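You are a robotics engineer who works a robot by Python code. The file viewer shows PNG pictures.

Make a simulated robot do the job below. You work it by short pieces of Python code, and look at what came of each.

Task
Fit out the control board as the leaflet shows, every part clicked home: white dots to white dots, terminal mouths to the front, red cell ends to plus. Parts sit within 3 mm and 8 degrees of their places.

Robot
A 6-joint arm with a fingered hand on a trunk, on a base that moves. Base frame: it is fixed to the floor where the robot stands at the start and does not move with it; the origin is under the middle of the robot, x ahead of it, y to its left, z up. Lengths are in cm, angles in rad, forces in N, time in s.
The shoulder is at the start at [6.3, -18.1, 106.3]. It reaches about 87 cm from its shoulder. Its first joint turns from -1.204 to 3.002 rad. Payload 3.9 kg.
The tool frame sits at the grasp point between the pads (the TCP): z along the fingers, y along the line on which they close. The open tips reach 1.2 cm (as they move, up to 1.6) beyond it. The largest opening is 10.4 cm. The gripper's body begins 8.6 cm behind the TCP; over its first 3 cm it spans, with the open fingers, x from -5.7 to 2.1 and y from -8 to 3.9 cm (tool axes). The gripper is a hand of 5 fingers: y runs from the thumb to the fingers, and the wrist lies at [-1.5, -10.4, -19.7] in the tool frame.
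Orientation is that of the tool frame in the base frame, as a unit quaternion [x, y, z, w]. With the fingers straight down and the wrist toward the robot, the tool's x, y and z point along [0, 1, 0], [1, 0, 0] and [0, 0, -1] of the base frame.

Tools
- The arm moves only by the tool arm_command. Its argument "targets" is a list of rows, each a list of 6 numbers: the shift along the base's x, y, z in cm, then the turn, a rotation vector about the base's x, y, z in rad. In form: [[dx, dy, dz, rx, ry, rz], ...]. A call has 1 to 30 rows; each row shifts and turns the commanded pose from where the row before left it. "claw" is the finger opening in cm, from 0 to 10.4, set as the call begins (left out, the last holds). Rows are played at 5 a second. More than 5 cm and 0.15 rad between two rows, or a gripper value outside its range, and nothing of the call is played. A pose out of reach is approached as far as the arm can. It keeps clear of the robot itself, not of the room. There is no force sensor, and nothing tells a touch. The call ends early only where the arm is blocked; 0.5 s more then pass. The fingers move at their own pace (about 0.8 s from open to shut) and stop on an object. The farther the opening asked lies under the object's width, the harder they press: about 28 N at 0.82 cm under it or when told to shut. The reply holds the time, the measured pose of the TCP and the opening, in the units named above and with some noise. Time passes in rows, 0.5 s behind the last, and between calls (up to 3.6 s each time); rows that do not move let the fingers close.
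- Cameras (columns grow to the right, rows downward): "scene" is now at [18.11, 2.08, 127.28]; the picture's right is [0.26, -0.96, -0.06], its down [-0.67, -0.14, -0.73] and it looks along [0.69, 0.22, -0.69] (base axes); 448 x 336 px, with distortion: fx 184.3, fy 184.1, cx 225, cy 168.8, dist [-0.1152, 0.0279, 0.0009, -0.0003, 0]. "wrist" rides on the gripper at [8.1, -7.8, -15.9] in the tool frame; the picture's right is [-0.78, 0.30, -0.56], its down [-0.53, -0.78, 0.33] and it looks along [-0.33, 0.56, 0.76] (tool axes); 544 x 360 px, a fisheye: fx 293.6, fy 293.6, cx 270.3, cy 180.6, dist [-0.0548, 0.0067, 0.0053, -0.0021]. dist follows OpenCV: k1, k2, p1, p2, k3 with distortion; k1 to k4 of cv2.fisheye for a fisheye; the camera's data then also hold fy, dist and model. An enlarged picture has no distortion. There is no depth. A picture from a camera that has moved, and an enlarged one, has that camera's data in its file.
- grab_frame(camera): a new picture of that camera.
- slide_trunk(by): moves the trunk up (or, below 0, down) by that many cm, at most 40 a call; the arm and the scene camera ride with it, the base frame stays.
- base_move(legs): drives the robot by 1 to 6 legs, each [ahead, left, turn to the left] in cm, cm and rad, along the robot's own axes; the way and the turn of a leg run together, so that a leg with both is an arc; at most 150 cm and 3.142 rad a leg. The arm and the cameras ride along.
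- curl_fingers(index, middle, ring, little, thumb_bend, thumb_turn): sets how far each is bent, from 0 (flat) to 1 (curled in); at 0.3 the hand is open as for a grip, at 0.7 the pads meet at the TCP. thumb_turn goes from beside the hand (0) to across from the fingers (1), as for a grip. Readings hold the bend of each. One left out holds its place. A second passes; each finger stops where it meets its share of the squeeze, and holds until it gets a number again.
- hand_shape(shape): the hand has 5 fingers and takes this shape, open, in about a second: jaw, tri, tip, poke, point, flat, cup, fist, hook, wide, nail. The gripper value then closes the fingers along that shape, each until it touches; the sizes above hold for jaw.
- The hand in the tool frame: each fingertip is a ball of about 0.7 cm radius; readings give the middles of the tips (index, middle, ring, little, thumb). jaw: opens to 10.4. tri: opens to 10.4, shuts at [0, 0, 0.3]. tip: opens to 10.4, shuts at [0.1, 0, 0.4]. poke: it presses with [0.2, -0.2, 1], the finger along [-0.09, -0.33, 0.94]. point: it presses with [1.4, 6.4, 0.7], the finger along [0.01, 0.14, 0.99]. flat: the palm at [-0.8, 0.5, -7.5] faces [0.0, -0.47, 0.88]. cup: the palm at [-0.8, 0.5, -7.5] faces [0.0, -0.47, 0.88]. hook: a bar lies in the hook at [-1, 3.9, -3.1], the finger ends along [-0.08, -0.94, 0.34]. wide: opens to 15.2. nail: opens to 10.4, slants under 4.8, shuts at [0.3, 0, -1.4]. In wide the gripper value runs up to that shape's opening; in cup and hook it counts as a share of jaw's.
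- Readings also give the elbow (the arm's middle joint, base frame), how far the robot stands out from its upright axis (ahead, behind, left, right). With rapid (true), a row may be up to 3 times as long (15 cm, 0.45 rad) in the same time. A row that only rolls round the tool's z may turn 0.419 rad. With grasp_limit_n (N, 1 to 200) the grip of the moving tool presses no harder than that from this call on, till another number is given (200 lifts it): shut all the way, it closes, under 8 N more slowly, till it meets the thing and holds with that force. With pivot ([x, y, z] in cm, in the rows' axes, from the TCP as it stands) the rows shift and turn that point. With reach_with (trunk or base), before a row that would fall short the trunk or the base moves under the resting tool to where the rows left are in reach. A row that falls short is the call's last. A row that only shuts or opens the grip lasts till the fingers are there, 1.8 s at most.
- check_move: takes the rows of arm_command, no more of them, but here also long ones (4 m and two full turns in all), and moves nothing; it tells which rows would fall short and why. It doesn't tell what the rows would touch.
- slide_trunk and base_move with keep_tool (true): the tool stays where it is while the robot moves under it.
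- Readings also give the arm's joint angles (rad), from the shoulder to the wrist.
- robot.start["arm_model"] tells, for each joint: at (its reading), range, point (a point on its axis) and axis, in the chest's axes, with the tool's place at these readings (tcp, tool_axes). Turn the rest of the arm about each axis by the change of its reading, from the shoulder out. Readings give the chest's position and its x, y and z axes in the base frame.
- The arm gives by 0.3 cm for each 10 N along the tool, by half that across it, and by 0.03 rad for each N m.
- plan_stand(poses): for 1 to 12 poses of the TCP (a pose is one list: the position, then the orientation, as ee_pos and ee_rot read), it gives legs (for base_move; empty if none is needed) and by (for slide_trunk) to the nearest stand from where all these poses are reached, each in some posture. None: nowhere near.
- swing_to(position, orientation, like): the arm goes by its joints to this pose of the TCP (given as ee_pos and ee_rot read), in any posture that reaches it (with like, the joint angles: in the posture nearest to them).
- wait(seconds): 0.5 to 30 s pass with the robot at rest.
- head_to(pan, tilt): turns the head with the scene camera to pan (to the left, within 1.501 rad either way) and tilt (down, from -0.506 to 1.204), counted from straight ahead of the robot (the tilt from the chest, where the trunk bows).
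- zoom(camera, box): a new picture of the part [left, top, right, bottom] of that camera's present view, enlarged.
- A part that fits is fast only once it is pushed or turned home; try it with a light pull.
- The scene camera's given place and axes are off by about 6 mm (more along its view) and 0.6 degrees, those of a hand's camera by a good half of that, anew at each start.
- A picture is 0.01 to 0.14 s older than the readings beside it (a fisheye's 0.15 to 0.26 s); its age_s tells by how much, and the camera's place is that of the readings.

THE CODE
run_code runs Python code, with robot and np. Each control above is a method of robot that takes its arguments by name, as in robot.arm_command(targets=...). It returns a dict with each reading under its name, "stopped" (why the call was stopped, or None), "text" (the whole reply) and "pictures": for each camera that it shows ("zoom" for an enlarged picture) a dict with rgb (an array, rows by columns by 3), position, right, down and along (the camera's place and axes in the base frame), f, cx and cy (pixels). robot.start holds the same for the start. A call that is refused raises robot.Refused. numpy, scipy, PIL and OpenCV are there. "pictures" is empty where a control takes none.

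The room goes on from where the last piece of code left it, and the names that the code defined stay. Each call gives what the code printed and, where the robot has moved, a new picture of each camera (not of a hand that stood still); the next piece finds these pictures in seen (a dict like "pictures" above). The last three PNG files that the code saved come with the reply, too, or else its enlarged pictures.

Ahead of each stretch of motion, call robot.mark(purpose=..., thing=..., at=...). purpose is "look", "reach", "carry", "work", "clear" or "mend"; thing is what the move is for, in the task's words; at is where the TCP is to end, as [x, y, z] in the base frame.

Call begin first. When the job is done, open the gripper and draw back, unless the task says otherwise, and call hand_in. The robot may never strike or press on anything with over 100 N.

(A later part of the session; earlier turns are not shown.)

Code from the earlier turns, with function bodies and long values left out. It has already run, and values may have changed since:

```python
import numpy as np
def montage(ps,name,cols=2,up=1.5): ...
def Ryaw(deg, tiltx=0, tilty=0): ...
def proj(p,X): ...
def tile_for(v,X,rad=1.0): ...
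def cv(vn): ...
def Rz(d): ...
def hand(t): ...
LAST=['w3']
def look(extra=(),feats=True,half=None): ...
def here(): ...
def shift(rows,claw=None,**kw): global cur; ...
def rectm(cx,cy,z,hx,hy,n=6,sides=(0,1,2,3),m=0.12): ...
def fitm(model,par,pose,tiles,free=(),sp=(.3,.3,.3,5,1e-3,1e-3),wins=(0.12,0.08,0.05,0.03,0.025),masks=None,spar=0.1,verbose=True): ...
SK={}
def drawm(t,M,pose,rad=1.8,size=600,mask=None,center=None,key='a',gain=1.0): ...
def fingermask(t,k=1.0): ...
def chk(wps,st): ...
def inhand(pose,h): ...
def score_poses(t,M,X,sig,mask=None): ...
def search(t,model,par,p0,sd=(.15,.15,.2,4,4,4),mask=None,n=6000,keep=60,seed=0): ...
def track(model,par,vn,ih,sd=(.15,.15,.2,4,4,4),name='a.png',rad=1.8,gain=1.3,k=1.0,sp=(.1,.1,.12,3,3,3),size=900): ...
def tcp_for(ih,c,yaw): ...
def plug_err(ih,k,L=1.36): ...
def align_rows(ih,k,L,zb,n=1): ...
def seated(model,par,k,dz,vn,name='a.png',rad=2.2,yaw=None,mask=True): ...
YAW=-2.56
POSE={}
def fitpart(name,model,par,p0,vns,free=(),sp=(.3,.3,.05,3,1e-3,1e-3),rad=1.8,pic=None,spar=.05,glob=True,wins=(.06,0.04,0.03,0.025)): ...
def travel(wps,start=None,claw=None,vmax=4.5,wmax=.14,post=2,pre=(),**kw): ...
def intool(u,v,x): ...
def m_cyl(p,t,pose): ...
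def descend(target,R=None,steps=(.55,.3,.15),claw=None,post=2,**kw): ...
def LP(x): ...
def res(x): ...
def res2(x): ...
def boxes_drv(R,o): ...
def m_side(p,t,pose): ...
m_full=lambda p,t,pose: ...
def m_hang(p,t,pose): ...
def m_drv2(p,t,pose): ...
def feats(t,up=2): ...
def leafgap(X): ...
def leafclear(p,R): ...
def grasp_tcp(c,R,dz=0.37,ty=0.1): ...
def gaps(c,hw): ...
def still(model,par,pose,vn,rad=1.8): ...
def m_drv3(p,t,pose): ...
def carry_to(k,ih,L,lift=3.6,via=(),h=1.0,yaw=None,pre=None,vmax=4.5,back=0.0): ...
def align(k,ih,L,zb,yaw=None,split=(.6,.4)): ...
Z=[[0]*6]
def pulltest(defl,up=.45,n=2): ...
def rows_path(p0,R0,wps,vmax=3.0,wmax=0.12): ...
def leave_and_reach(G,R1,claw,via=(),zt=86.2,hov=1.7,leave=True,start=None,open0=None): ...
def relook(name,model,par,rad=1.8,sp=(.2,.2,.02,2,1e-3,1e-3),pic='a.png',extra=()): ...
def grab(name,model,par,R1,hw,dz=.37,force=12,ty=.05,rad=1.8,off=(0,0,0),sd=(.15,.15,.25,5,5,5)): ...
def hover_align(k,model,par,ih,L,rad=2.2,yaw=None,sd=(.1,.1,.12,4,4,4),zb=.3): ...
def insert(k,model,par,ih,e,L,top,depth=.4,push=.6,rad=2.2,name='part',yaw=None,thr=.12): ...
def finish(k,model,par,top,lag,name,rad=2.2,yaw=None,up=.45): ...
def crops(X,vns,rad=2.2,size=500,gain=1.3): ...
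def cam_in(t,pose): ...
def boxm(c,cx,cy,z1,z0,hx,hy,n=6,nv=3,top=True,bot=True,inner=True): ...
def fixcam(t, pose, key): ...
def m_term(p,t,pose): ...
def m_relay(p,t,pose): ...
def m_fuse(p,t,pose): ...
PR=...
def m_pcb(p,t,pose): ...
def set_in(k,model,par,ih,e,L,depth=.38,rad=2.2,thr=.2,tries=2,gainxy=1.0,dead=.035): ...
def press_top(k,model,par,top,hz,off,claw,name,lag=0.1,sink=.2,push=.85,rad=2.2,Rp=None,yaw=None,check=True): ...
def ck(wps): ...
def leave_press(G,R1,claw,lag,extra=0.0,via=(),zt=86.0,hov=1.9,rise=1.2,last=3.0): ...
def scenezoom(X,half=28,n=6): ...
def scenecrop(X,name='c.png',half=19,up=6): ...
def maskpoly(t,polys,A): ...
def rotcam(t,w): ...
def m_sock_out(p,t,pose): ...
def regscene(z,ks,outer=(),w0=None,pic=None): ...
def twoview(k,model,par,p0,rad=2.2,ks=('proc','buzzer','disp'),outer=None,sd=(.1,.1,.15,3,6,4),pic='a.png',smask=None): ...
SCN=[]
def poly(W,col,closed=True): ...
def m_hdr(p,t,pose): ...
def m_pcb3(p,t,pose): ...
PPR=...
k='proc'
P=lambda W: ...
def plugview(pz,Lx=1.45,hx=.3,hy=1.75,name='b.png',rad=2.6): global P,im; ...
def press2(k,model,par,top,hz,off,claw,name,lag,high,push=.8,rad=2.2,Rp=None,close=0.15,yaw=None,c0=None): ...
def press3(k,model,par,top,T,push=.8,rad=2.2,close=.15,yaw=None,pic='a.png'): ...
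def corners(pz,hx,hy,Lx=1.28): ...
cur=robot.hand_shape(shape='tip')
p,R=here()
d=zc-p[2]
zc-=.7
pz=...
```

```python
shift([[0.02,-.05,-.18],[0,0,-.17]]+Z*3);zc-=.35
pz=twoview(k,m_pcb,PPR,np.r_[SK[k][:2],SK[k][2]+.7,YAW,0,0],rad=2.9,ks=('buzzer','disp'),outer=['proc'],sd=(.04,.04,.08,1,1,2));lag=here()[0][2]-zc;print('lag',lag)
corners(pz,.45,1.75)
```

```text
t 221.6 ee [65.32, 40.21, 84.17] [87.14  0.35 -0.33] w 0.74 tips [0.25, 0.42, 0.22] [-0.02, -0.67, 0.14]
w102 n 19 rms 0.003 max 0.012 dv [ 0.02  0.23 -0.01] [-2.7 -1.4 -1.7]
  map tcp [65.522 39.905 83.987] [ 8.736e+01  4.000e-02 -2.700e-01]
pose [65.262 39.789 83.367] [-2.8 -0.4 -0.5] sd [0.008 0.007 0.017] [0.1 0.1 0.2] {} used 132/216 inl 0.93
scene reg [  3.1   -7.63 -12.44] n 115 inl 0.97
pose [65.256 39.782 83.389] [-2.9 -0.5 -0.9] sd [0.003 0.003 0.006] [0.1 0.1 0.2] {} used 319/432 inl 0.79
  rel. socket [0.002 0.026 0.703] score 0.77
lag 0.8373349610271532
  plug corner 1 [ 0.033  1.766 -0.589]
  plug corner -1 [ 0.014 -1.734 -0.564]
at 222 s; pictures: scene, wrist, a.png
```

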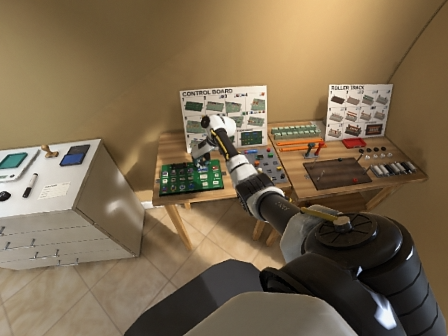

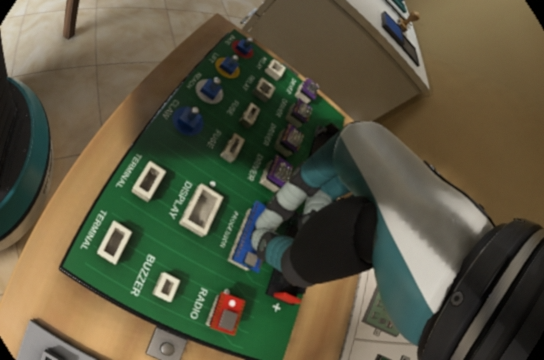

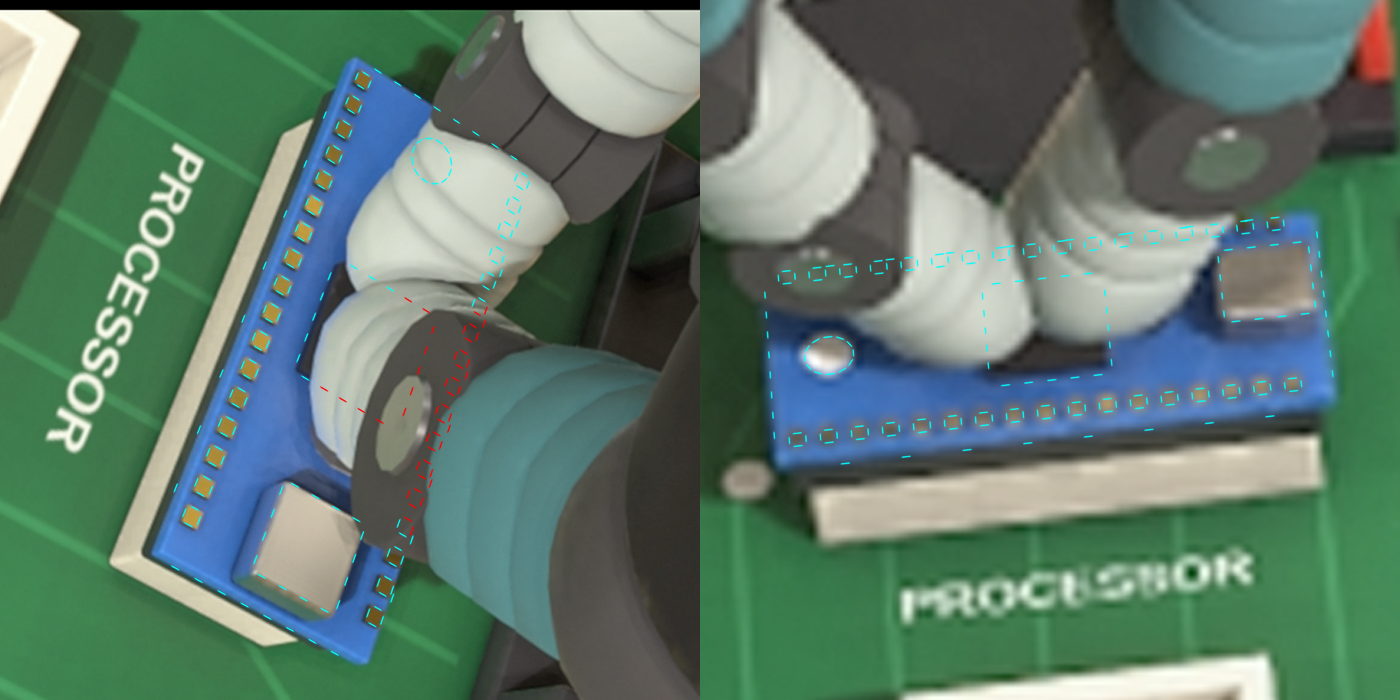

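```python
R1=Ryaw(YAW);G=grasp_tcp(pz,R1,.33,.05)
robot.mark(purpose='work',thing='processor',at=G.tolist())
shift([[0,0,.5],[0,0,lag-.5+.3]]);p,R=here();p=p+[-.2,0,.3]
travel([(p+[0,0,.6],R),(G+[0,0,1.9],Ryaw(8)),(G+[0,0,1.3],R1),(G+[0,0,.5],R1),(G,R1)],start=(p,R),claw=2.9,wmax=.149,post=0,grasp_limit_n=12)
def lightpull(k,model,par,top,rad=2.2,up=.4,yaw=None,close=True):
    if close: shift(Z,claw=0,grasp_limit_n=2)
    z0=cur['ee_pos'][2];shift([[0,0,up/2],[0,0,up/2]]+Z*2)
    vn,p,R=look([SK[k][:3]+[0,0,top]]);p0=np.r_[SK[k][:2],SK[k][2]+top,YAW if yaw is None else yaw,0,0]
    pz,_=track(model,par,vn,inhand(p0,here()),sd=(.04,.04,.2,1.5,2,2),rad=rad,name='c.png',size=800);print('  hand rose %.2f'%(cur['ee_pos'][2]-z0),'rel',(pz[:3]-SK[k][:3]).round(3));return pz
pz=lightpull(k,m_pcb,PPR,.7,rad=2.9)
```

```text
t 222.5 ee [65.11, 40.21, 84.39] [87.14  0.92 -0.21] w 0.36 tips [0.09, 0.82, 0.39] [0.0, -0.83, 0.15]
t 225.8 ee [65.15, 40.27, 83.15] [-2.84  0.06  0.73] w 3.03 tips [0.01, 2.03, 0.3] [-0.04, -2.13, 0.31]
  q [ 0.42  0.01  0.    1.41 -0.27 -1.23  0.48]
t 227.1 ee [65.12, 40.27, 83.13] [-2.84 -0.02  0.65] w 1.92 tips [-0.01, 1.51, 0.37] [0.06, -1.57, 0.31]
t 228.4 ee [65.22, 40.25, 83.69] [-2.84 -0.1   0.73] w 1.73 tips [0.07, 1.51, 0.31] [0.06, -1.57, 0.31]
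w103 n 15 rms 0.006 max 0.015 dv [0.1  0.03 0.13] [ 0.4 -1.7 -0. ]
  map tcp [65.276 39.953 83.615] [-2.47 -0.19  0.27]
  search [65.28 39.76 83.32 -2.58 -0.11 -0.45] 0.832
pose [65.269 39.775 83.357] [-2.6 -0.1  0.4] sd [0.012 0.012 0.024] [0.1 0.2 0.2] {} used 135/216 inl 0.76
  in hand [-0.18   0.     0.257] moved [0.018 0.015 0.029] [ 0.4 -0.1  0. ]
  hand rose 0.56 rel [0.016 0.018 0.672]
at 228 s; pictures: scene, wrist, c.png
```

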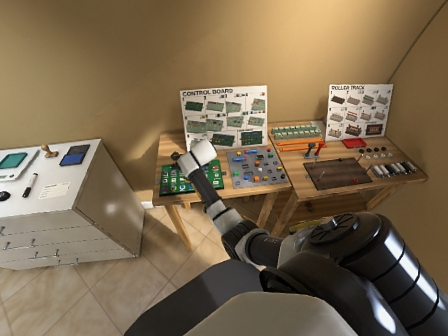

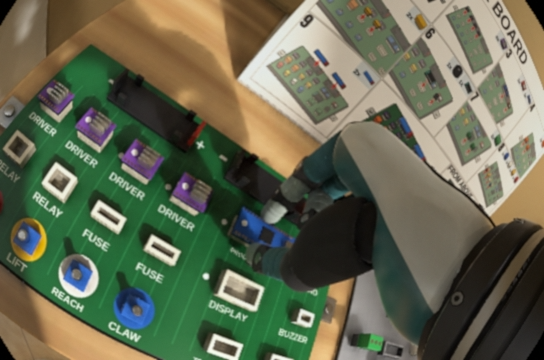

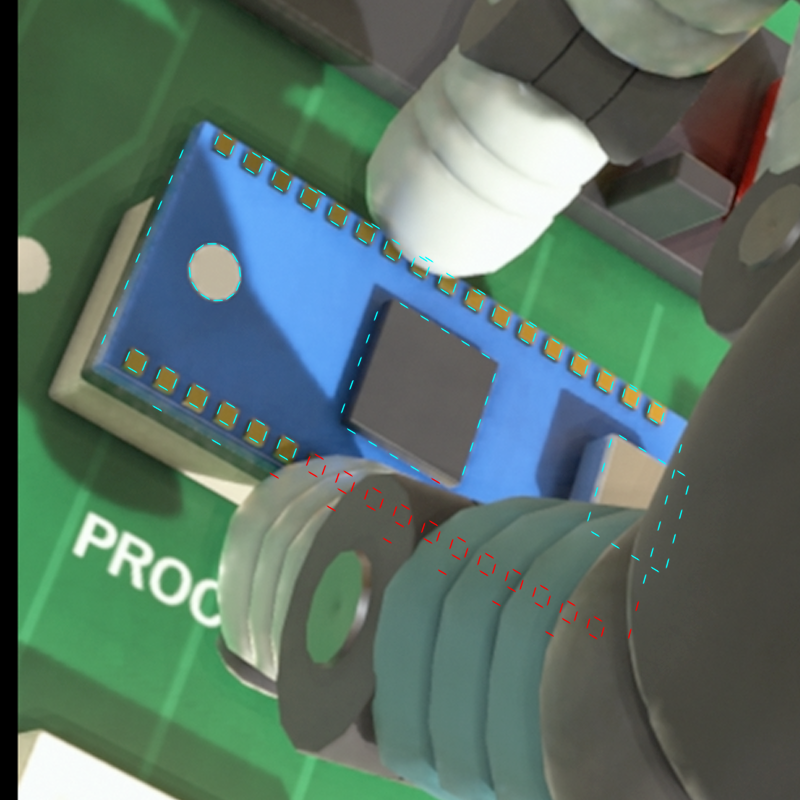

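```python
tg={'relay1':POSE['relay1'][:3]-[0,0,.45],'relay2':POSE['relay2'][:3]-[0,0,.45],'fuse1':POSE['fuse1'][:3]-[0,0,.3],'fuse2':POSE['fuse2'][:3]-[0,0,.3],'buzzer':POSE['buzzer'][:3]-[0,0,.4],
    'R1':SK['R1'][:3]+[0,0,1.0],'R2':SK['R2'][:3]+[0,0,1.0],'F1':SK['F1'][:3]+[0,0,.8],'F2':SK['F2'][:3]+[0,0,.8]}
p,R=here()
for nm,X in tg.items():
    out=[]
    for h in (18,21,24,27,30,33,36):
        s=''
        for yw in (YAW,YAW+90):
            Rr=Ryaw(yw);r=chk([(np.array([63,35,86.]),Ryaw(yw/2)),(np.r_[X[:2],86.2],Rr),(X+[0,0,-.6],Rr)],(2.05,42.46,h));s+='Y' if r=='ok' else '.'
        out.append('%d:%s'%(h,s))
    print(nm,' '.join(out))
```

```text
relay1 18:YY 21:YY 24:YY 27:YY 30:.Y 33:.. 36:..
relay2 18:Y. 21:YY 24:YY 27:YY 30:YY 33:.Y 36:.Y
fuse1 18:YY 21:YY 24:YY 27:.Y 30:.Y 33:.. 36:..
fuse2 18:Y. 21:YY 24:.Y 27:.Y 30:.Y 33:.Y 36:..
buzzer 18:YY 21:.Y 24:.Y 27:.Y 30:.Y 33:.. 36:..
R1 18:.Y 21:.Y 24:.Y 27:.Y 30:.Y 33:YY 36:YY
R2 18:.Y 21:.Y 24:.Y 27:.Y 30:YY 33:YY 36:YY
F1 18:.Y 21:.Y 24:.Y 27:YY 30:YY 33:YY 36:YY
F2 18:.Y 21:.Y 24:YY 27:YY 30:YY 33:YY 36:YY
at 228 s; pictures: scene, wrist
```

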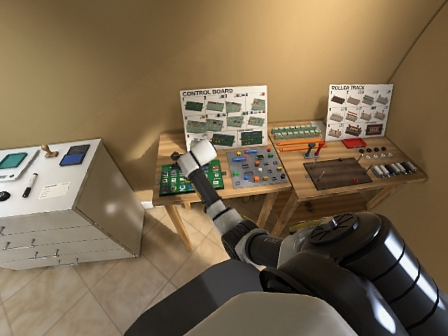

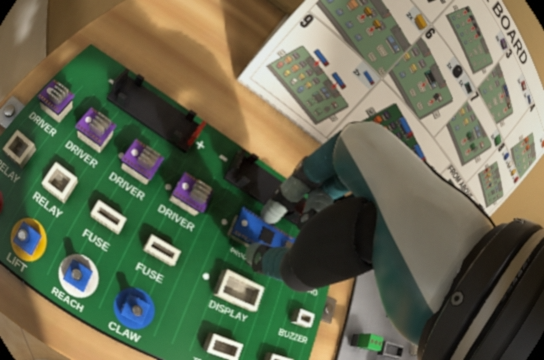

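```python
for nm,X in tg.items():
    out=[]
    for h in (24,27,30):
        s=''
        for ty in (-30,-20,-10,0,10,20,30):
            Rr=Ryaw(YAW,0,ty);r=chk([(np.array([63,35,86.]),Ryaw(YAW,0,ty/2)),(np.r_[X[:2],max(85.5,X[2]+2.2)],Rr),(X+[0,0,-.5],Rr)],(2.05,42.46,h));s+='Y' if r=='ok' else '.'
        out.append('%d:%s'%(h,s))
    print(nm,' '.join(out))
```

```text
relay1 24:YYYYYYY 27:YYYY... 30:YYY....
relay2 24:YYYYYYY 27:YYYYYYY 30:YYYYYYY
fuse1 24:YYYY... 27:YYY.... 30:YY.....
fuse2 24:YYYY..Y 27:YY..... 30:Y......
buzzer 24:YY..... 27:Y...... 30:.......
R1 24:....... 27:......Y 30:....YYY
R2 24:.....YY 27:....YYY 30:..YYYYY
F1 24:....YYY 27:..YYYYY 30:YYYYYYY
F2 24:..YYYYY 27:YYYYYYY 30:YYYYYYY
at 228 s; pictures: scene, wrist
```

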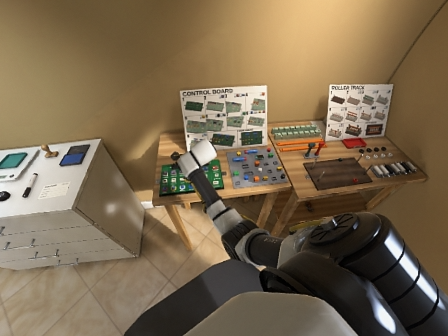

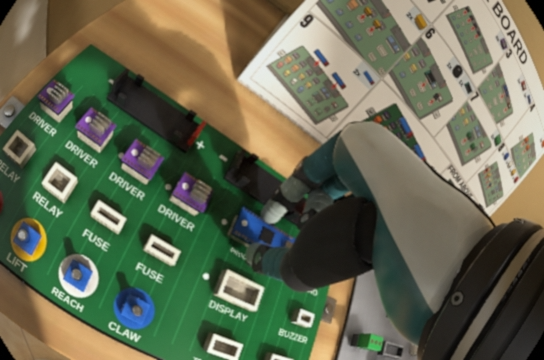

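```python
R1=Ryaw(POSE['relay1'][3]+90);G=grasp_tcp(POSE['relay1'],R1,.4,0.0);print(G)
robot.mark(purpose='reach',thing='relay',at=G.tolist())
p,R=here()
travel([(p+[0,0,.7],R),(p+[0,0,2.0],R),(np.r_[G[:2]+[.5,1.5],85.7],Ryaw(POSE['relay1'][3]+82)),(G+[0,0,2.3],R1),(G+[0,0,1.7],R1)],claw=2.6,wmax=.149,grasp_limit_n=25)
pz=relook('relay1',m_relay,PR,rad=2.0,extra=[POSE['fuse1'][:3]])
```

```text
[55.70349727 17.42479185 82.88446695]
t 231.7 ee [55.13, 17.48, 84.74] [87.37  0.23 -0.22] w 2.74 tips [-0.02, 2.04, 0.37] [0.03, -2.07, 0.35]
  q [ 0.06  1.    0.    1.56  1.59 -1.34 -1.18]
w104 n 18 rms 0.004 max 0.009 dv [-0.01  0.37 -0.09] [1.5 1.9 2.3]
  map tcp [55.552 17.274 84.619] [87.43 -0.1   0.12]
pose [55.69  17.425 83.175] [-2.6  0.  -0. ] sd [0.008 0.007 0.016] [0.2 0.  0. ] {} used 34/42 inl 0.85
  moved [ 0.04 -0.   -0.01 -0.23] score 0.96
at 232 s; pictures: scene, wrist, a.png
```

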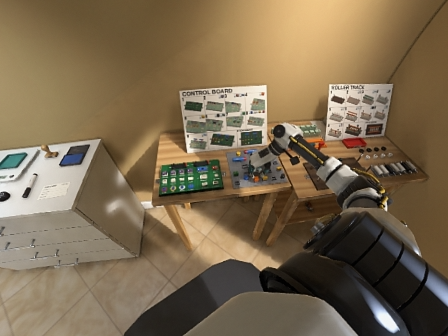

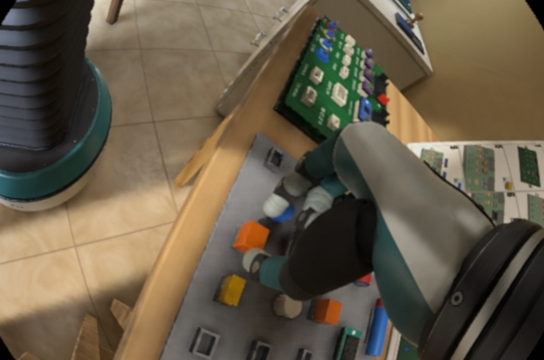

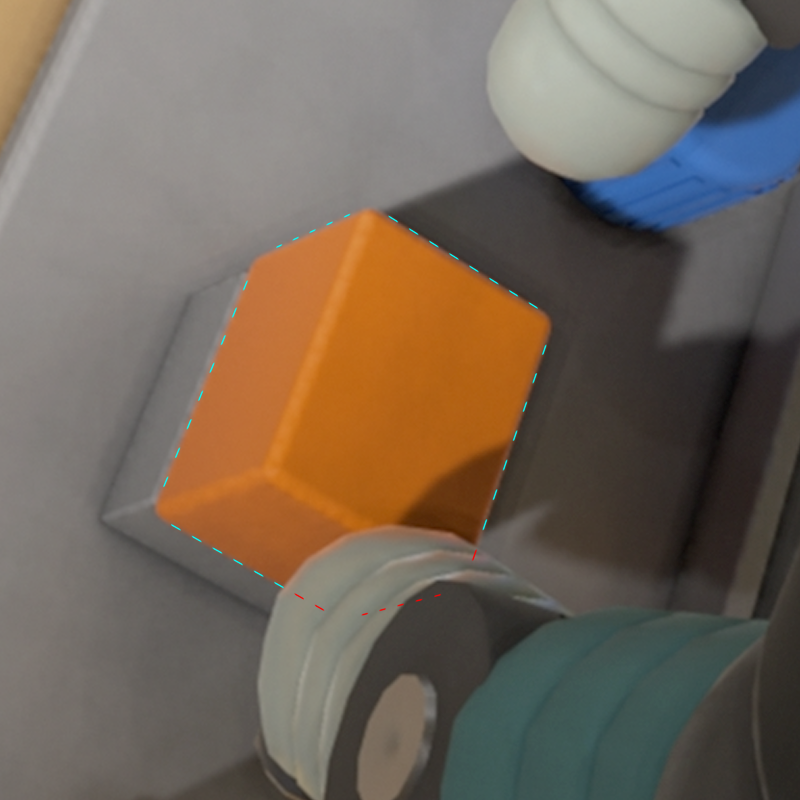

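```python
def m_relay2(p,t,pose):
    c=fixcam(t,pose,'relay');o=boxm(c,0,0,0,-p['h'],p['hx'],p['hy'],n=8,nv=5,inner=False)
    vis=[c[0]>p['hx'],c[1]<-p['hy'],c[0]<-p['hx'],c[1]>p['hy']]
    return o+rectm(0,0,0,p['hx'],p['hy'],5,[s for s in range(4) if vis[s]])
IH=grab('relay1',m_relay2,PR,R1,PR['hy'],dz=.4,force=25,ty=0.0,rad=2.0,sd=(.1,.1,.1,3,3,3))
```

```text
t 233.0 ee [55.43, 17.74, 83.02] [87.25  0.23 -0.22] w 2.74 tips [-0.02, 2.04, 0.37] [0.03, -2.07, 0.35]
w105 n 17 rms 0.003 max 0.008 dv [-0.03  0.28 -0.08] [-2.3 -1.9 -2.2]
  map tcp [55.777 17.517 82.906] [ 8.749e+01 -4.000e-02 -1.200e-01]
  part in tool [ 0.08 -0.1   0.13] gap index 0.45 thumb 0.24
  off [0.04 0.09 0.03]
  still? score 0.78 best 0.90 shift [ 0.01 -0.01 -0.01  0.14  0.41  1.47]
t 234.3 ee [55.42, 17.72, 83.01] [87.25  0.23 -0.22] w 1.5 tips [0.11, 1.31, 0.4] [0.05, -1.5, 0.19]
w106 n 17 rms 0.003 max 0.009 dv [-0.02  0.28 -0.08] [-2.5 -2.1 -2.4]
  map tcp [55.769 17.5   82.908] [ 8.749e+01 -5.000e-02 -1.500e-01]
  search [ 5.572e+01  1.749e+01  8.315e+01 -1.940e+00 -4.000e-02  2.060e+00] 0.67
pose [55.747 17.555 83.123] [-2.9 -2.9  2.7] sd [0.013 0.016 0.025] [0.4 0.8 0.2] {} used 30/52 inl 0.93
  in hand [ 0.024  0.054 -0.216] moved [-0.059  0.151  0.053] [2.9 2.6 0.3]
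at 234 s; pictures: scene, wrist, a.png
```

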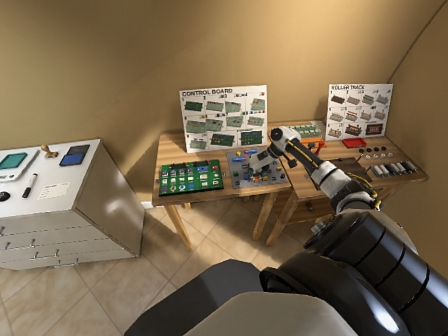

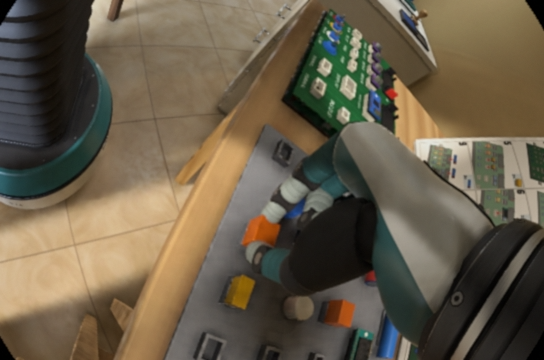

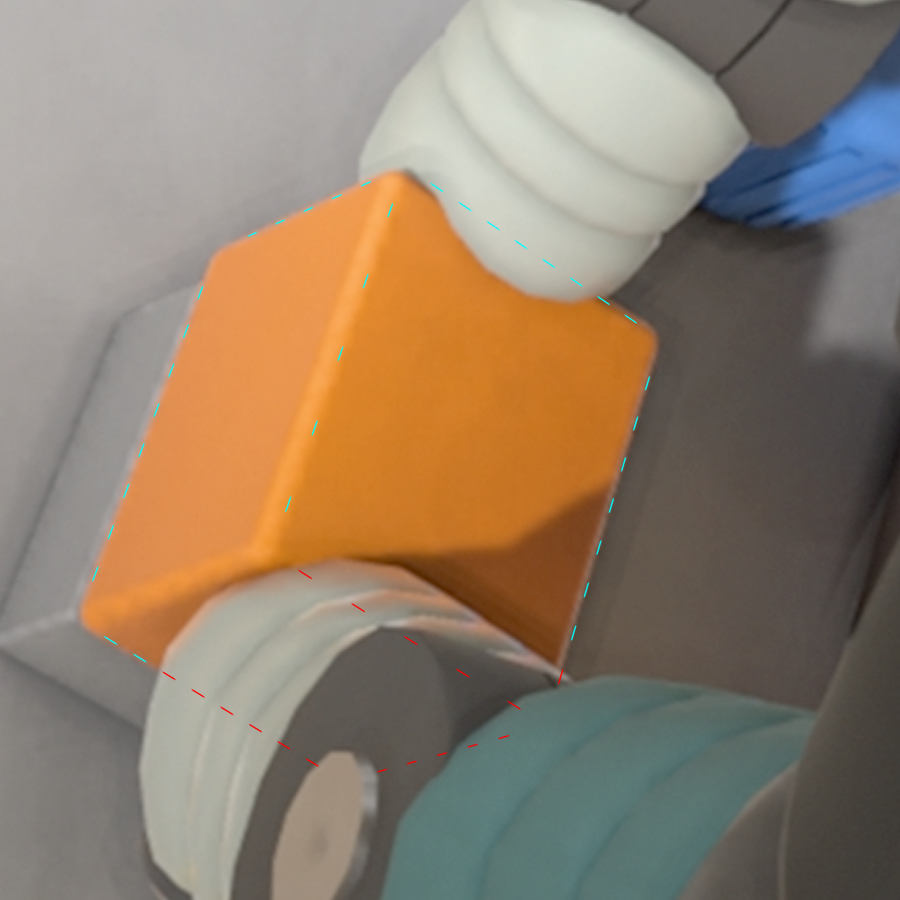

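```python
def m_relay2(p,t,pose):
    c=fixcam(t,pose,'relay');o=boxm(c,0,0,0,-p['h'],p['hx'],p['hy'],n=8,nv=5,inner=False)
    vis=[c[0]>p['hx'],c[1]<-p['hy'],c[0]<-p['hx'],c[1]>p['hy']]
    return o+rectm(0,0,p['iz'],p['hx']-p['ib'],p['hy']-p['ib'],5,[s for s in range(4) if vis[s]])
PR.update(ib=.05,iz=.03)
tl=[tile_for(cv(v),POSE['relay1'][:3],2) for v in ('w104','w105','w16','w2','w79','w81')]
pzr,PR=fitm(m_relay2,PR,POSE['relay1'],tl,free=('hx','hy','h','ib'),sp=(.1,.1,.05,2,1e-3,1e-3),wins=(.06,.04,.03),masks=[fingermask(t) for t in tl],spar=.05)
montage([drawm(t,m_relay2(PR,t,pzr),pzr,1.9,500,mask=fingermask(t),gain=1.3) for t in tl],'b.png',3,1)
pz,IH=track(m_relay2,PR,'w106',inhand(pzr,here()),sd=(.08,.08,.05,2,2,2),rad=2.0,sp=(.05,.05,.04,2,2,2))
```

```text
Traceback (most recent call last):
  File "code185", line 7, in <module>
    pzr,PR=fitm(m_relay2,PR,POSE['relay1'],tl,free=('hx','hy','h','ib'),sp=(.1,.1,.05,2,1e-3,1e-3),wins=(.06,.04,.03),masks=[fingermask(t) for t in tl],spar=.05)
                                                                                                                             ~~~~~~~~~~^^^
  File "code49", line 23, in fingermask
    p,R=hand(t);tips=np.array(cur['fingertips'])
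        ~~~~^^^
  File "code41", line 5, in hand
    Rc=np.c_[t['right'],t['down'],t['along']];return t['position']+Rc@(TC+DEL),Rc@MR.T
             ~^^^^^^^^^
TypeError: 'NoneType' object is not subscriptable
at 234 s; pictures: none, as the robot has not moved
```

```python
tl=[tile_for(cv(v),POSE['relay1'][:3],2) for v in ('w104','w105','w16','w2','w79','w81','w33')];tl=[t for t in tl if t is not None]
pzr,PR=fitm(m_relay2,PR,POSE['relay1'],tl,free=('hx','hy','h','ib'),sp=(.1,.1,.05,2,1e-3,1e-3),wins=(.06,.04,.03),masks=[fingermask(t) for t in tl],spar=.05)
montage([drawm(t,m_relay2(PR,t,pzr),pzr,1.9,500,mask=fingermask(t),gain=1.3) for t in tl],'b.png',3,1)
pz,IH=track(m_relay2,PR,'w106',inhand(pzr,here()),sd=(.08,.08,.05,2,2,2),rad=2.0,sp=(.05,.05,.04,2,2,2))
```

```text
pose [55.674 17.425 83.18 ] [-2.6  0.  -0. ] sd [0.001 0.001 0.004] [0.1 0.  0. ] {'hx': 0.78, 'hy': 0.985, 'h': 1.519, 'ib': 0.056} used 201/250 inl 0.70
  search [ 5.567e+01  1.746e+01  8.318e+01 -2.220e+00  1.080e+00 -4.000e-02] 0.673
pose [55.672 17.49  83.18 ] [-2.9 -0.4 -0.3] sd [0.012 0.015 0.024] [0.4 0.6 0.3] {} used 31/52 inl 0.65
  in hand [ 0.096 -0.015 -0.272] moved [ 0.005  0.064 -0.   ] [ 0.4 -0.3  0.3]
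at 234 s; pictures: b.png, a.png
```

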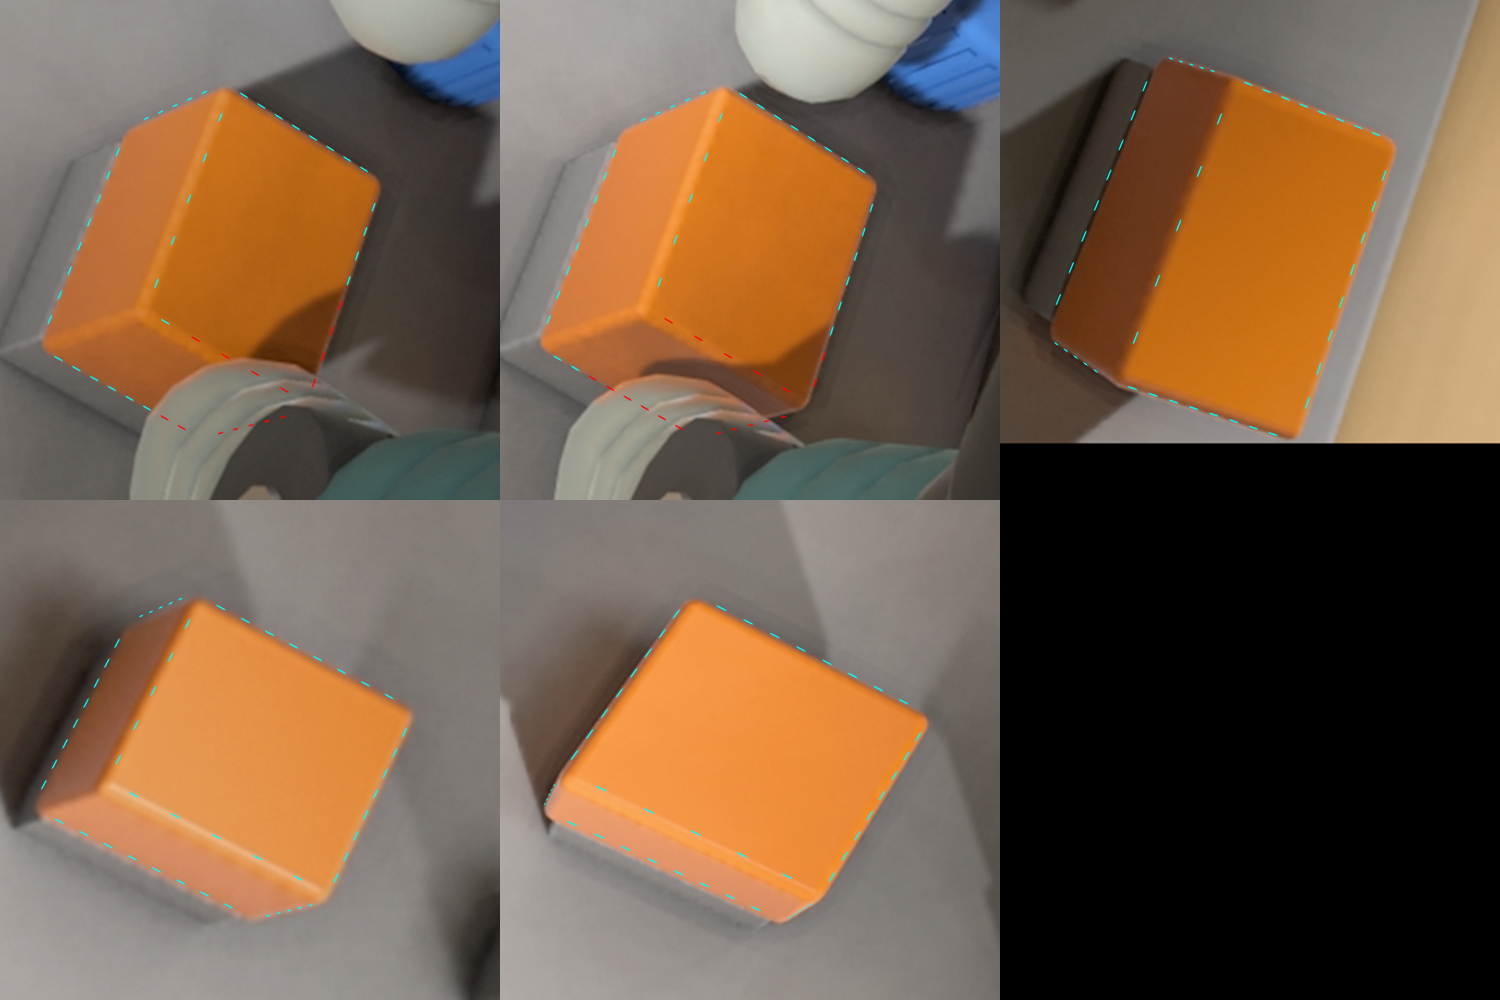

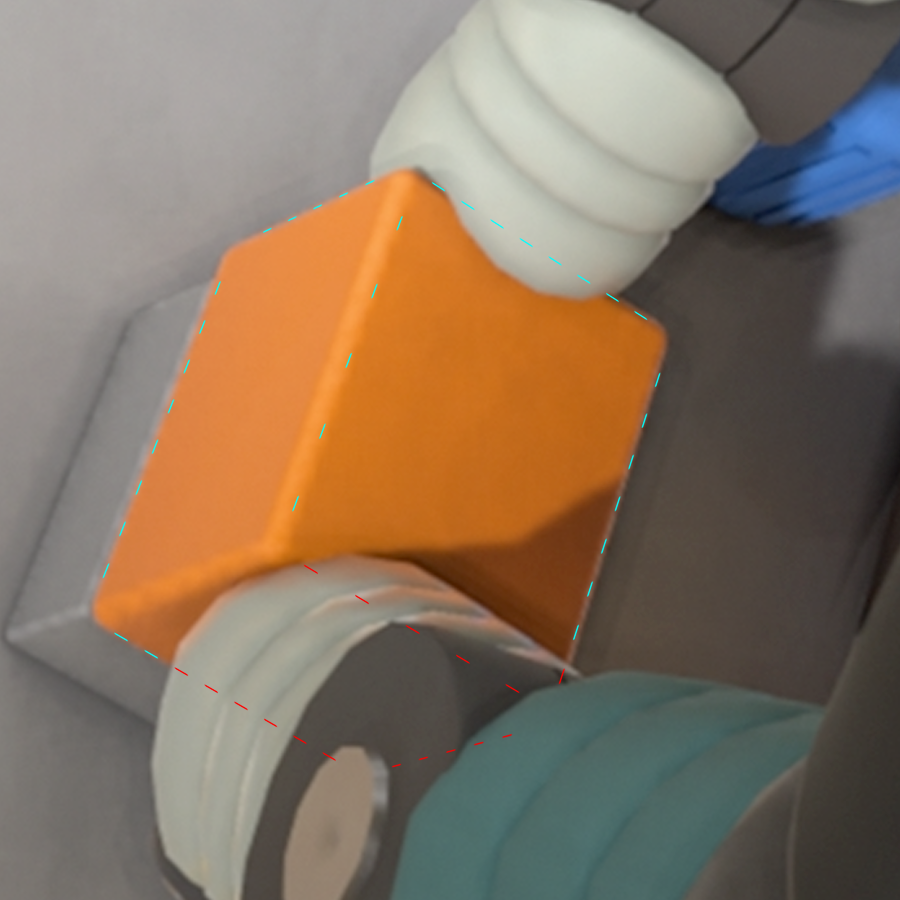

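```python
k='R1';L=2.13
robot.mark(purpose='carry',thing='relay',at=tcp_for(IH,SK[k][:3]+[0,0,1.9],YAW)[0].tolist())
carry_to(k,IH,L,lift=3.2,h=.7)
shift(Z)
pz=twoview(k,m_relay2,PR,np.r_[SK[k][:2],SK[k][2]+L+.7,YAW,0,0],rad=2.2,ks=('R2','F1'),outer=['R1'],sd=(.15,.15,.12,2,2,3))
IH2=inhand(pz,here());print(IH[0],IH2[0]);IH=IH2;e,pz=plug_err(IH,k,L)
```

```text
t 237.9 ee [61.97, 57.1, 85.31] [87.71  1.03  0.14] w 1.44 tips [0.11, 1.31, 0.4] [0.19, -1.48, 0.22]
  q [ 0.79 -0.04  0.    1.02  0.54 -1.48 -1.05]
t 238.2 ee [61.97, 57.09, 85.29] [87.59  0.91  0.13] w 1.44 tips [0.11, 1.31, 0.4] [0.19, -1.48, 0.22]
w107 n 9 rms 0.003 max 0.007 dv [-0.11  0.19 -0.1 ] [ 0.1 -0.5 -1.2]
  map tcp [62.111 56.907 85.136] [87.95  0.49  0.16]
pose [61.967 56.911 85.378] [-1.7 -1.3  2.3] sd [0.015 0.019 0.031] [0.4 0.8 0.2] {} used 30/52 inl 0.70
scene reg [  2.63  -7.55 -12.79] n 87 inl 0.87
pose [61.933 56.876 85.457] [-1.7 -0.9  2.1] sd [0.008 0.011 0.015] [0.3 0.5 0.2] {} used 69/104 inl 0.81
  rel. socket [-0.087 -0.113  2.789] score 0.68
[ 0.09626003 -0.01454324 -0.27217652] [ 0.17957334 -0.03593385 -0.31922208]
  plug bottom to socket top [ 0.17   0.141 -0.661] yaw err -0.9 tilt [-0.9  2.1]
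at 238 s; pictures: scene, wrist, a.png
```

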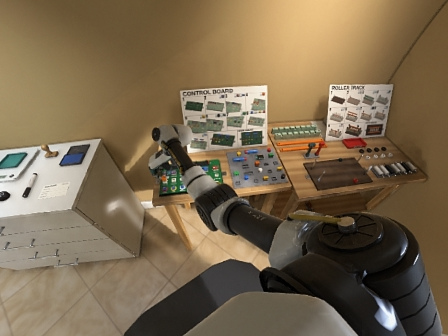

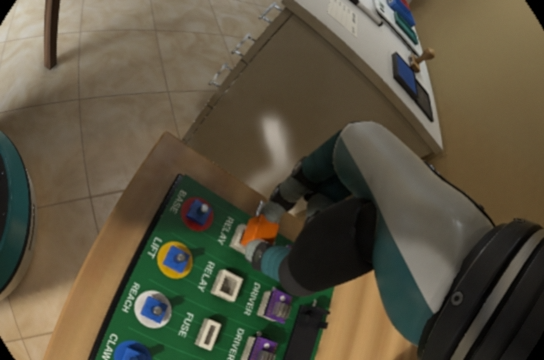

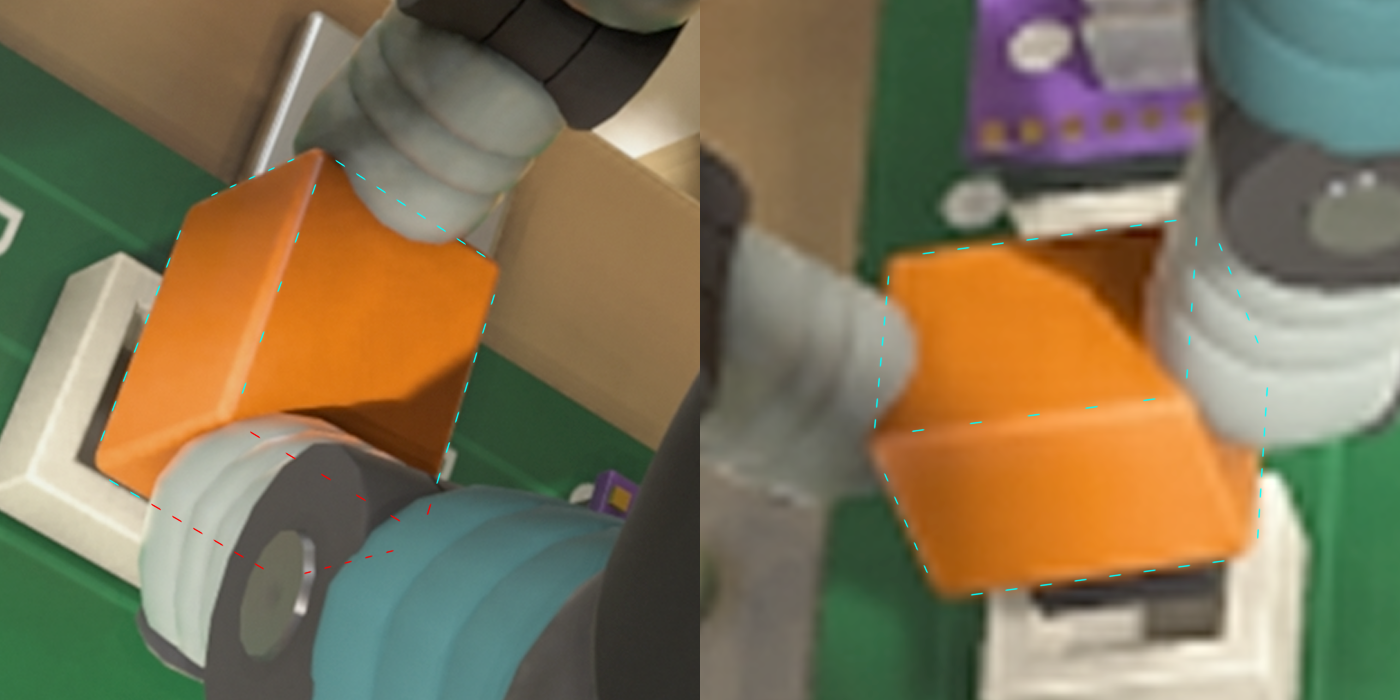

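```python
shift(align(k,IH,L,.22)+Z*2)
pz=twoview(k,m_relay2,PR,np.r_[SK[k][:2],SK[k][2]+L+.2,YAW,0,0],rad=2.2,ks=('R2','F1'),outer=['R1'],sd=(.08,.08,.08,1,1,2))
IH=inhand(pz,here());print(IH[0]);e,pz=plug_err(IH,k,L)
```

```text
t 239.1 ee [62.02, 57.49, 84.89] [86.8  -1.41  1.11] w 1.44 tips [0.11, 1.31, 0.4] [0.19, -1.48, 0.22]
w108 n 7 rms 0.002 max 0.005 dv [-0.08  0.27 -0.08] [-0.3 -1.2 -0.3]
  map tcp [62.279 57.053 84.755] [87.11 -1.77  1.17]
pose [62.047 56.974 85.145] [-2.6 -0.2 -0.1] sd [0.016 0.018 0.028] [0.3 0.7 0.2] {} used 29/52 inl 0.79
scene reg [  3.09  -7.55 -13.29] n 95 inl 0.88
pose [62.045 56.979 85.15 ] [-2.7 -0.5 -0.1] sd [0.01  0.012 0.017] [0.3 0.6 0.2] {} used 68/104 inl 0.74
  rel. socket [ 0.02  -0.005  2.483] score 0.70
[ 0.218008   -0.07673307 -0.4034656 ]
  plug bottom to socket top [-0.024  0.024 -0.353] yaw err 0.2 tilt [-0.5 -0.1]
at 239 s; pictures: scene, wrist, a.png
```

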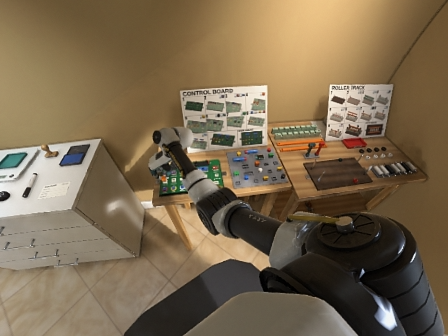

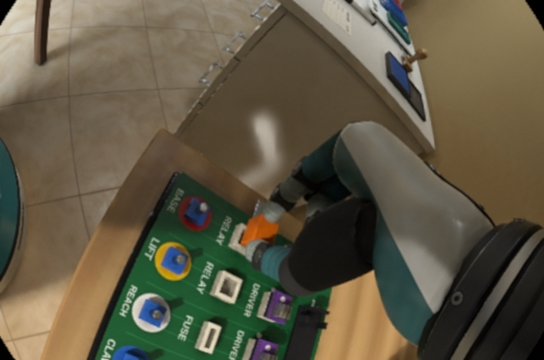

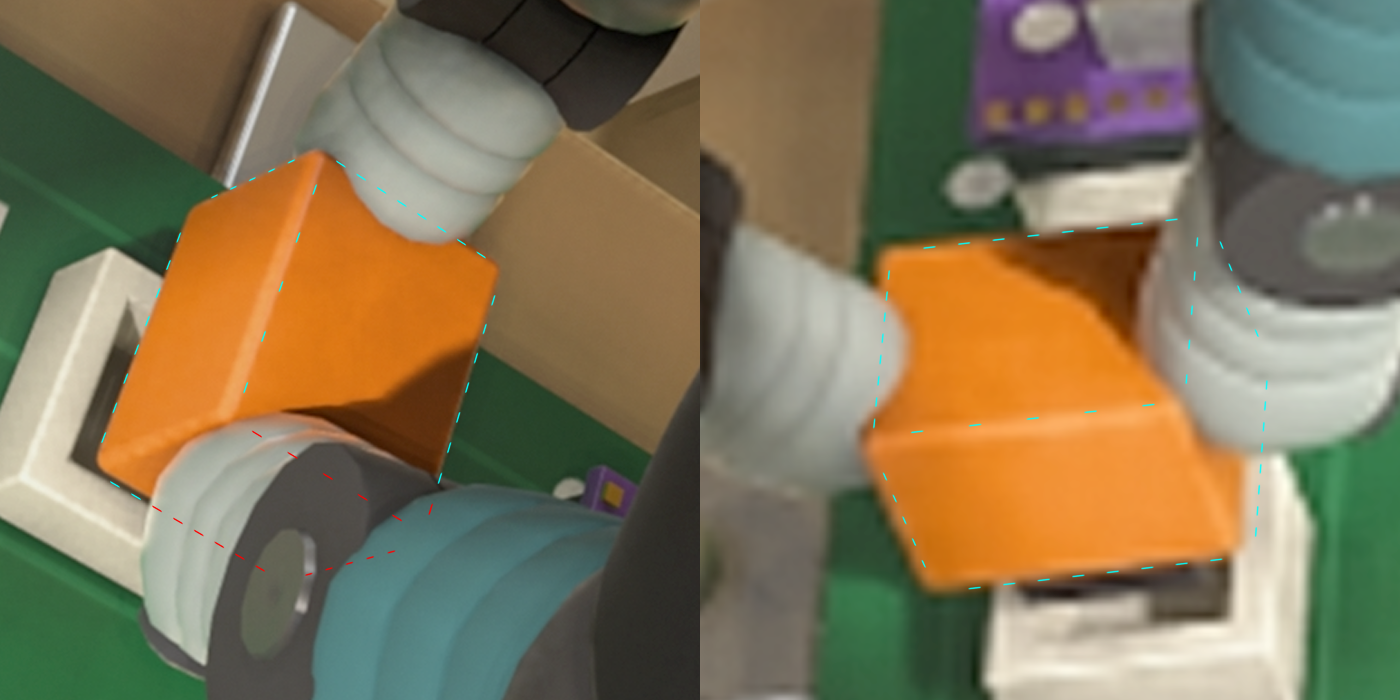

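```python
def scenemask(ts,p,R):
    f=np.array(cur['fingertips']);C=[]
    for tip,dr,r in((f[0],np.array([0,.55,-.83]),.8),(f[4],np.array([0,-.45,-.89]),.85)):
        for s in(0,.6,1.2,1.8,2.4): C.append((p+R@(tip+dr*s),r))
    U=np.array([proj(ts,c)[0] for c,_ in C]);rr=np.array([r*ts['f']/np.linalg.norm(c-ts['position']) for c,r in C])
    return lambda uv:(np.linalg.norm(np.atleast_2d(uv)[:,None]-U[None],axis=2)<rr).any(1)
def joint(k,model,par,p1,t,mk,ts,rad,pic='a.png',usemask=True):
    sm=scenemask(ts,*here()) if usemask else None
    d=p1[:3]-t['position'];d/=np.linalg.norm(d);ds=np.arange(-.3,.301,.02);X=np.array([p1+np.r_[d*s,0,0,0] for s in ds])
    sc=score_poses(ts,model(par,ts,p1),X,.8,sm)-.3*ds**2;p1=X[sc.argmax()];print('  depth shift %.2f'%ds[sc.argmax()])
    p2,_=fitm(model,par,p1,[t,ts],sp=(.03,.03,.05,2,2,2),wins=(.06,.05,.04),masks=[mk,sm])
    montage([drawm(t,model(par,t,p2),p2,rad,700,mask=mk,gain=1.2),drawm(ts,model(par,ts,p2),p2,rad,700,gain=1.3,mask=sm)],pic,2,1);return p2
def twoview(k,model,par,p0,rad=2.2,ks=('proc','buzzer','disp'),outer=None,sd=(.1,.1,.15,3,6,4),pic='a.png',usemask=True):
    vn,p,R=look([p0[:3],SK[k][:3]]);t=tile_for(cv(vn),p0[:3],rad);mk=fingermask(t)
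    p1,sc=search(t,model,par,p0,sd,mk);p1,_=fitm(model,par,p1,[t],sp=(.1,.1,.12,3,3,3),wins=(.04,.03,.025),masks=[mk])
    z=scenezoom(SK[k][:3]+[0,-1.0*np.sign(SK[k][1]-42),.7],19,3);ts,w=regscene(z,list(ks),[k] if outer is None else outer);SCN.append((vn,ts))
    p2=joint(k,model,par,p1,t,mk,ts,rad,pic,usemask)
    print('  rel. socket',(Rz(-YAW)@(p2[:3]-SK[k][:3])).round(3),'score %.2f'%sc);return p2
pz=twoview(k,m_relay2,PR,np.r_[SK[k][:2],SK[k][2]+L+.2,YAW,0,0],rad=2.2,ks=('R2','F1'),outer=['R1'],sd=(.08,.08,.08,1,1,2))
IH=inhand(pz,here());print(IH[0]);e,pz=plug_err(IH,k,L)
```

```text
w109 n 7 rms 0.002 max 0.005 dv [-0.08  0.27 -0.08] [-0.3 -1.2 -0.3]
  map tcp [62.279 57.053 84.755] [87.11 -1.77  1.17]
pose [62.049 56.976 85.14 ] [-2.7 -0.2 -0.1] sd [0.015 0.018 0.028] [0.4 0.7 0.2] {} used 30/52 inl 0.77
scene reg [  2.8   -7.56 -12.27] n 109 inl 0.79
  depth shift 0.04
pose [62.047 56.976 85.144] [-2.7 -0.3 -0.1] sd [0.009 0.011 0.016] [0.3 0.6 0.2] {} used 52/104 inl 0.85
  rel. socket [ 0.022 -0.009  2.477] score 0.70
[ 0.21568773 -0.08018716 -0.39754279]
  plug bottom to socket top [-0.027  0.019 -0.347] yaw err 0.1 tilt [-0.3 -0.1]
at 239 s; pictures: a.png
```

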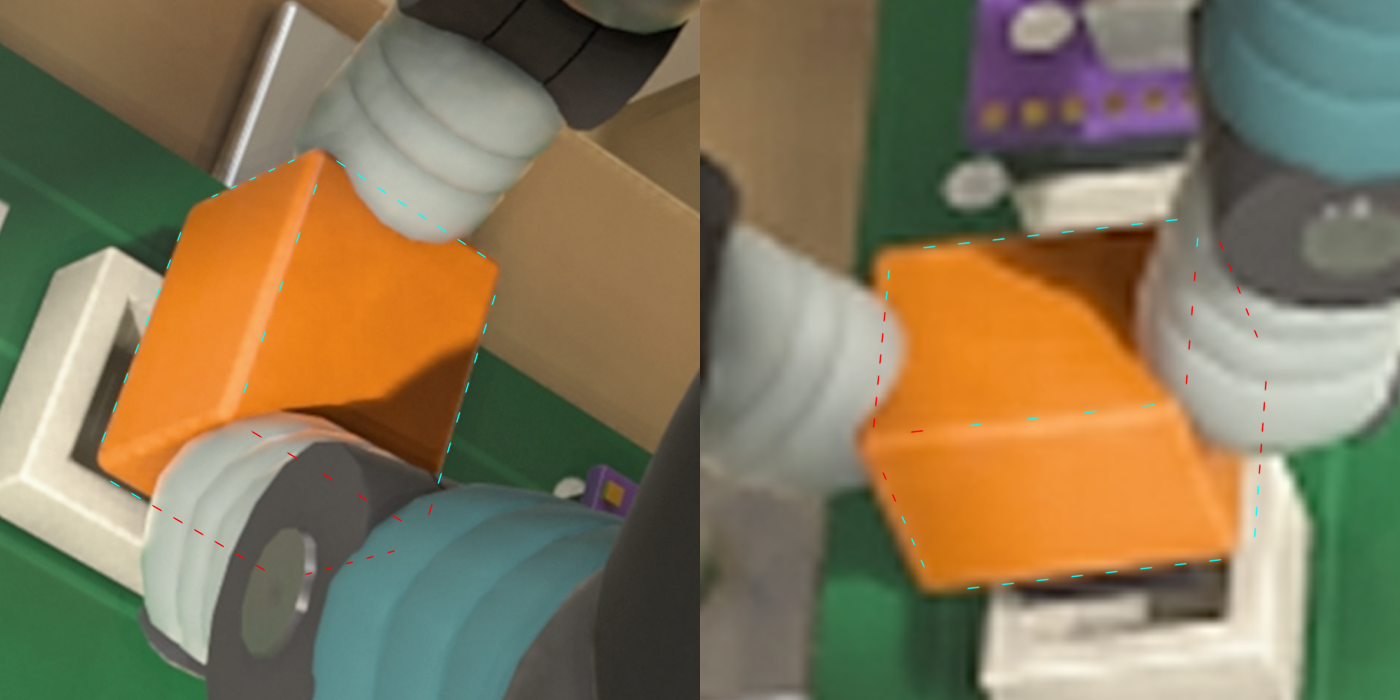

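```python
def slide_to(pz,vn,z0):
    t=cv(vn)['full'];p,R=hand(t);d=pz[:3]-t['position'];d/=np.linalg.norm(d)
    s=(z0-(R.T@(pz[:3]-p))[2])/(R.T@d)[2];q=pz.copy();q[:3]+=s*d;print('  slid %.2f along the view'%s);return q
pz=slide_to(pz,LAST[0],-.29);IH=inhand(pz,here());e,pz=plug_err(IH,k,L)
p,R=here();d=-e[2]+.35;zc=p[2]-d
shift([[e[0]*.8,e[1]*.8,0],[0,0,-d*.45],[0,0,-d*.3],[0,0,-d*.25]]+Z*2)
pz=twoview(k,m_relay2,PR,np.r_[SK[k][:2],SK[k][2]+L-.25,YAW,0,0],rad=2.2,ks=('R2','F1'),outer=['R1'],sd=(.08,.08,.1,1,2,3))
print(inhand(pz,here())[0],'lag',here()[0][2]-zc);e,_=plug_err(inhand(pz,here()),k,L)
```

```text
slid 0.13 along the view
  plug bottom to socket top [-0.088 -0.034 -0.242] yaw err 0.1 tilt [-0.3 -0.1]
t 240.6 ee [61.96, 57.38, 84.52] [86.81 -1.53  1.22] w 1.44 tips [0.11, 1.31, 0.4] [0.19, -1.48, 0.25]
w110 n 7 rms 0.002 max 0.005 dv [-0.11  0.28 -0.02] [ 0.1 -1.2 -0.5]
  map tcp [62.261 57.009 84.42 ] [87.09 -1.84  1.22]
pose [62.149 57.107 84.564] [-3.8 -0.1  0.6] sd [0.015 0.018 0.028] [0.3 0.7 0.2] {} used 30/52 inl 0.97
scene reg [  3.19  -7.38 -12.83] n 107 inl 0.83
  depth shift -0.26
pose [62.047 56.992 84.762] [-3.6  0.6  0.3] sd [0.01  0.012 0.017] [0.3 0.6 0.2] {} used 57/104 inl 0.77
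  rel. socket [0.021 0.008 2.094] score 0.72
[ 0.20218869 -0.01989154 -0.34901218] lag 0.2563671647775294
  plug bottom to socket top [-0.01  -0.028  0.036] yaw err 1.0 tilt [0.6 0.3]
at 241 s; pictures: scene, wrist, a.png
```

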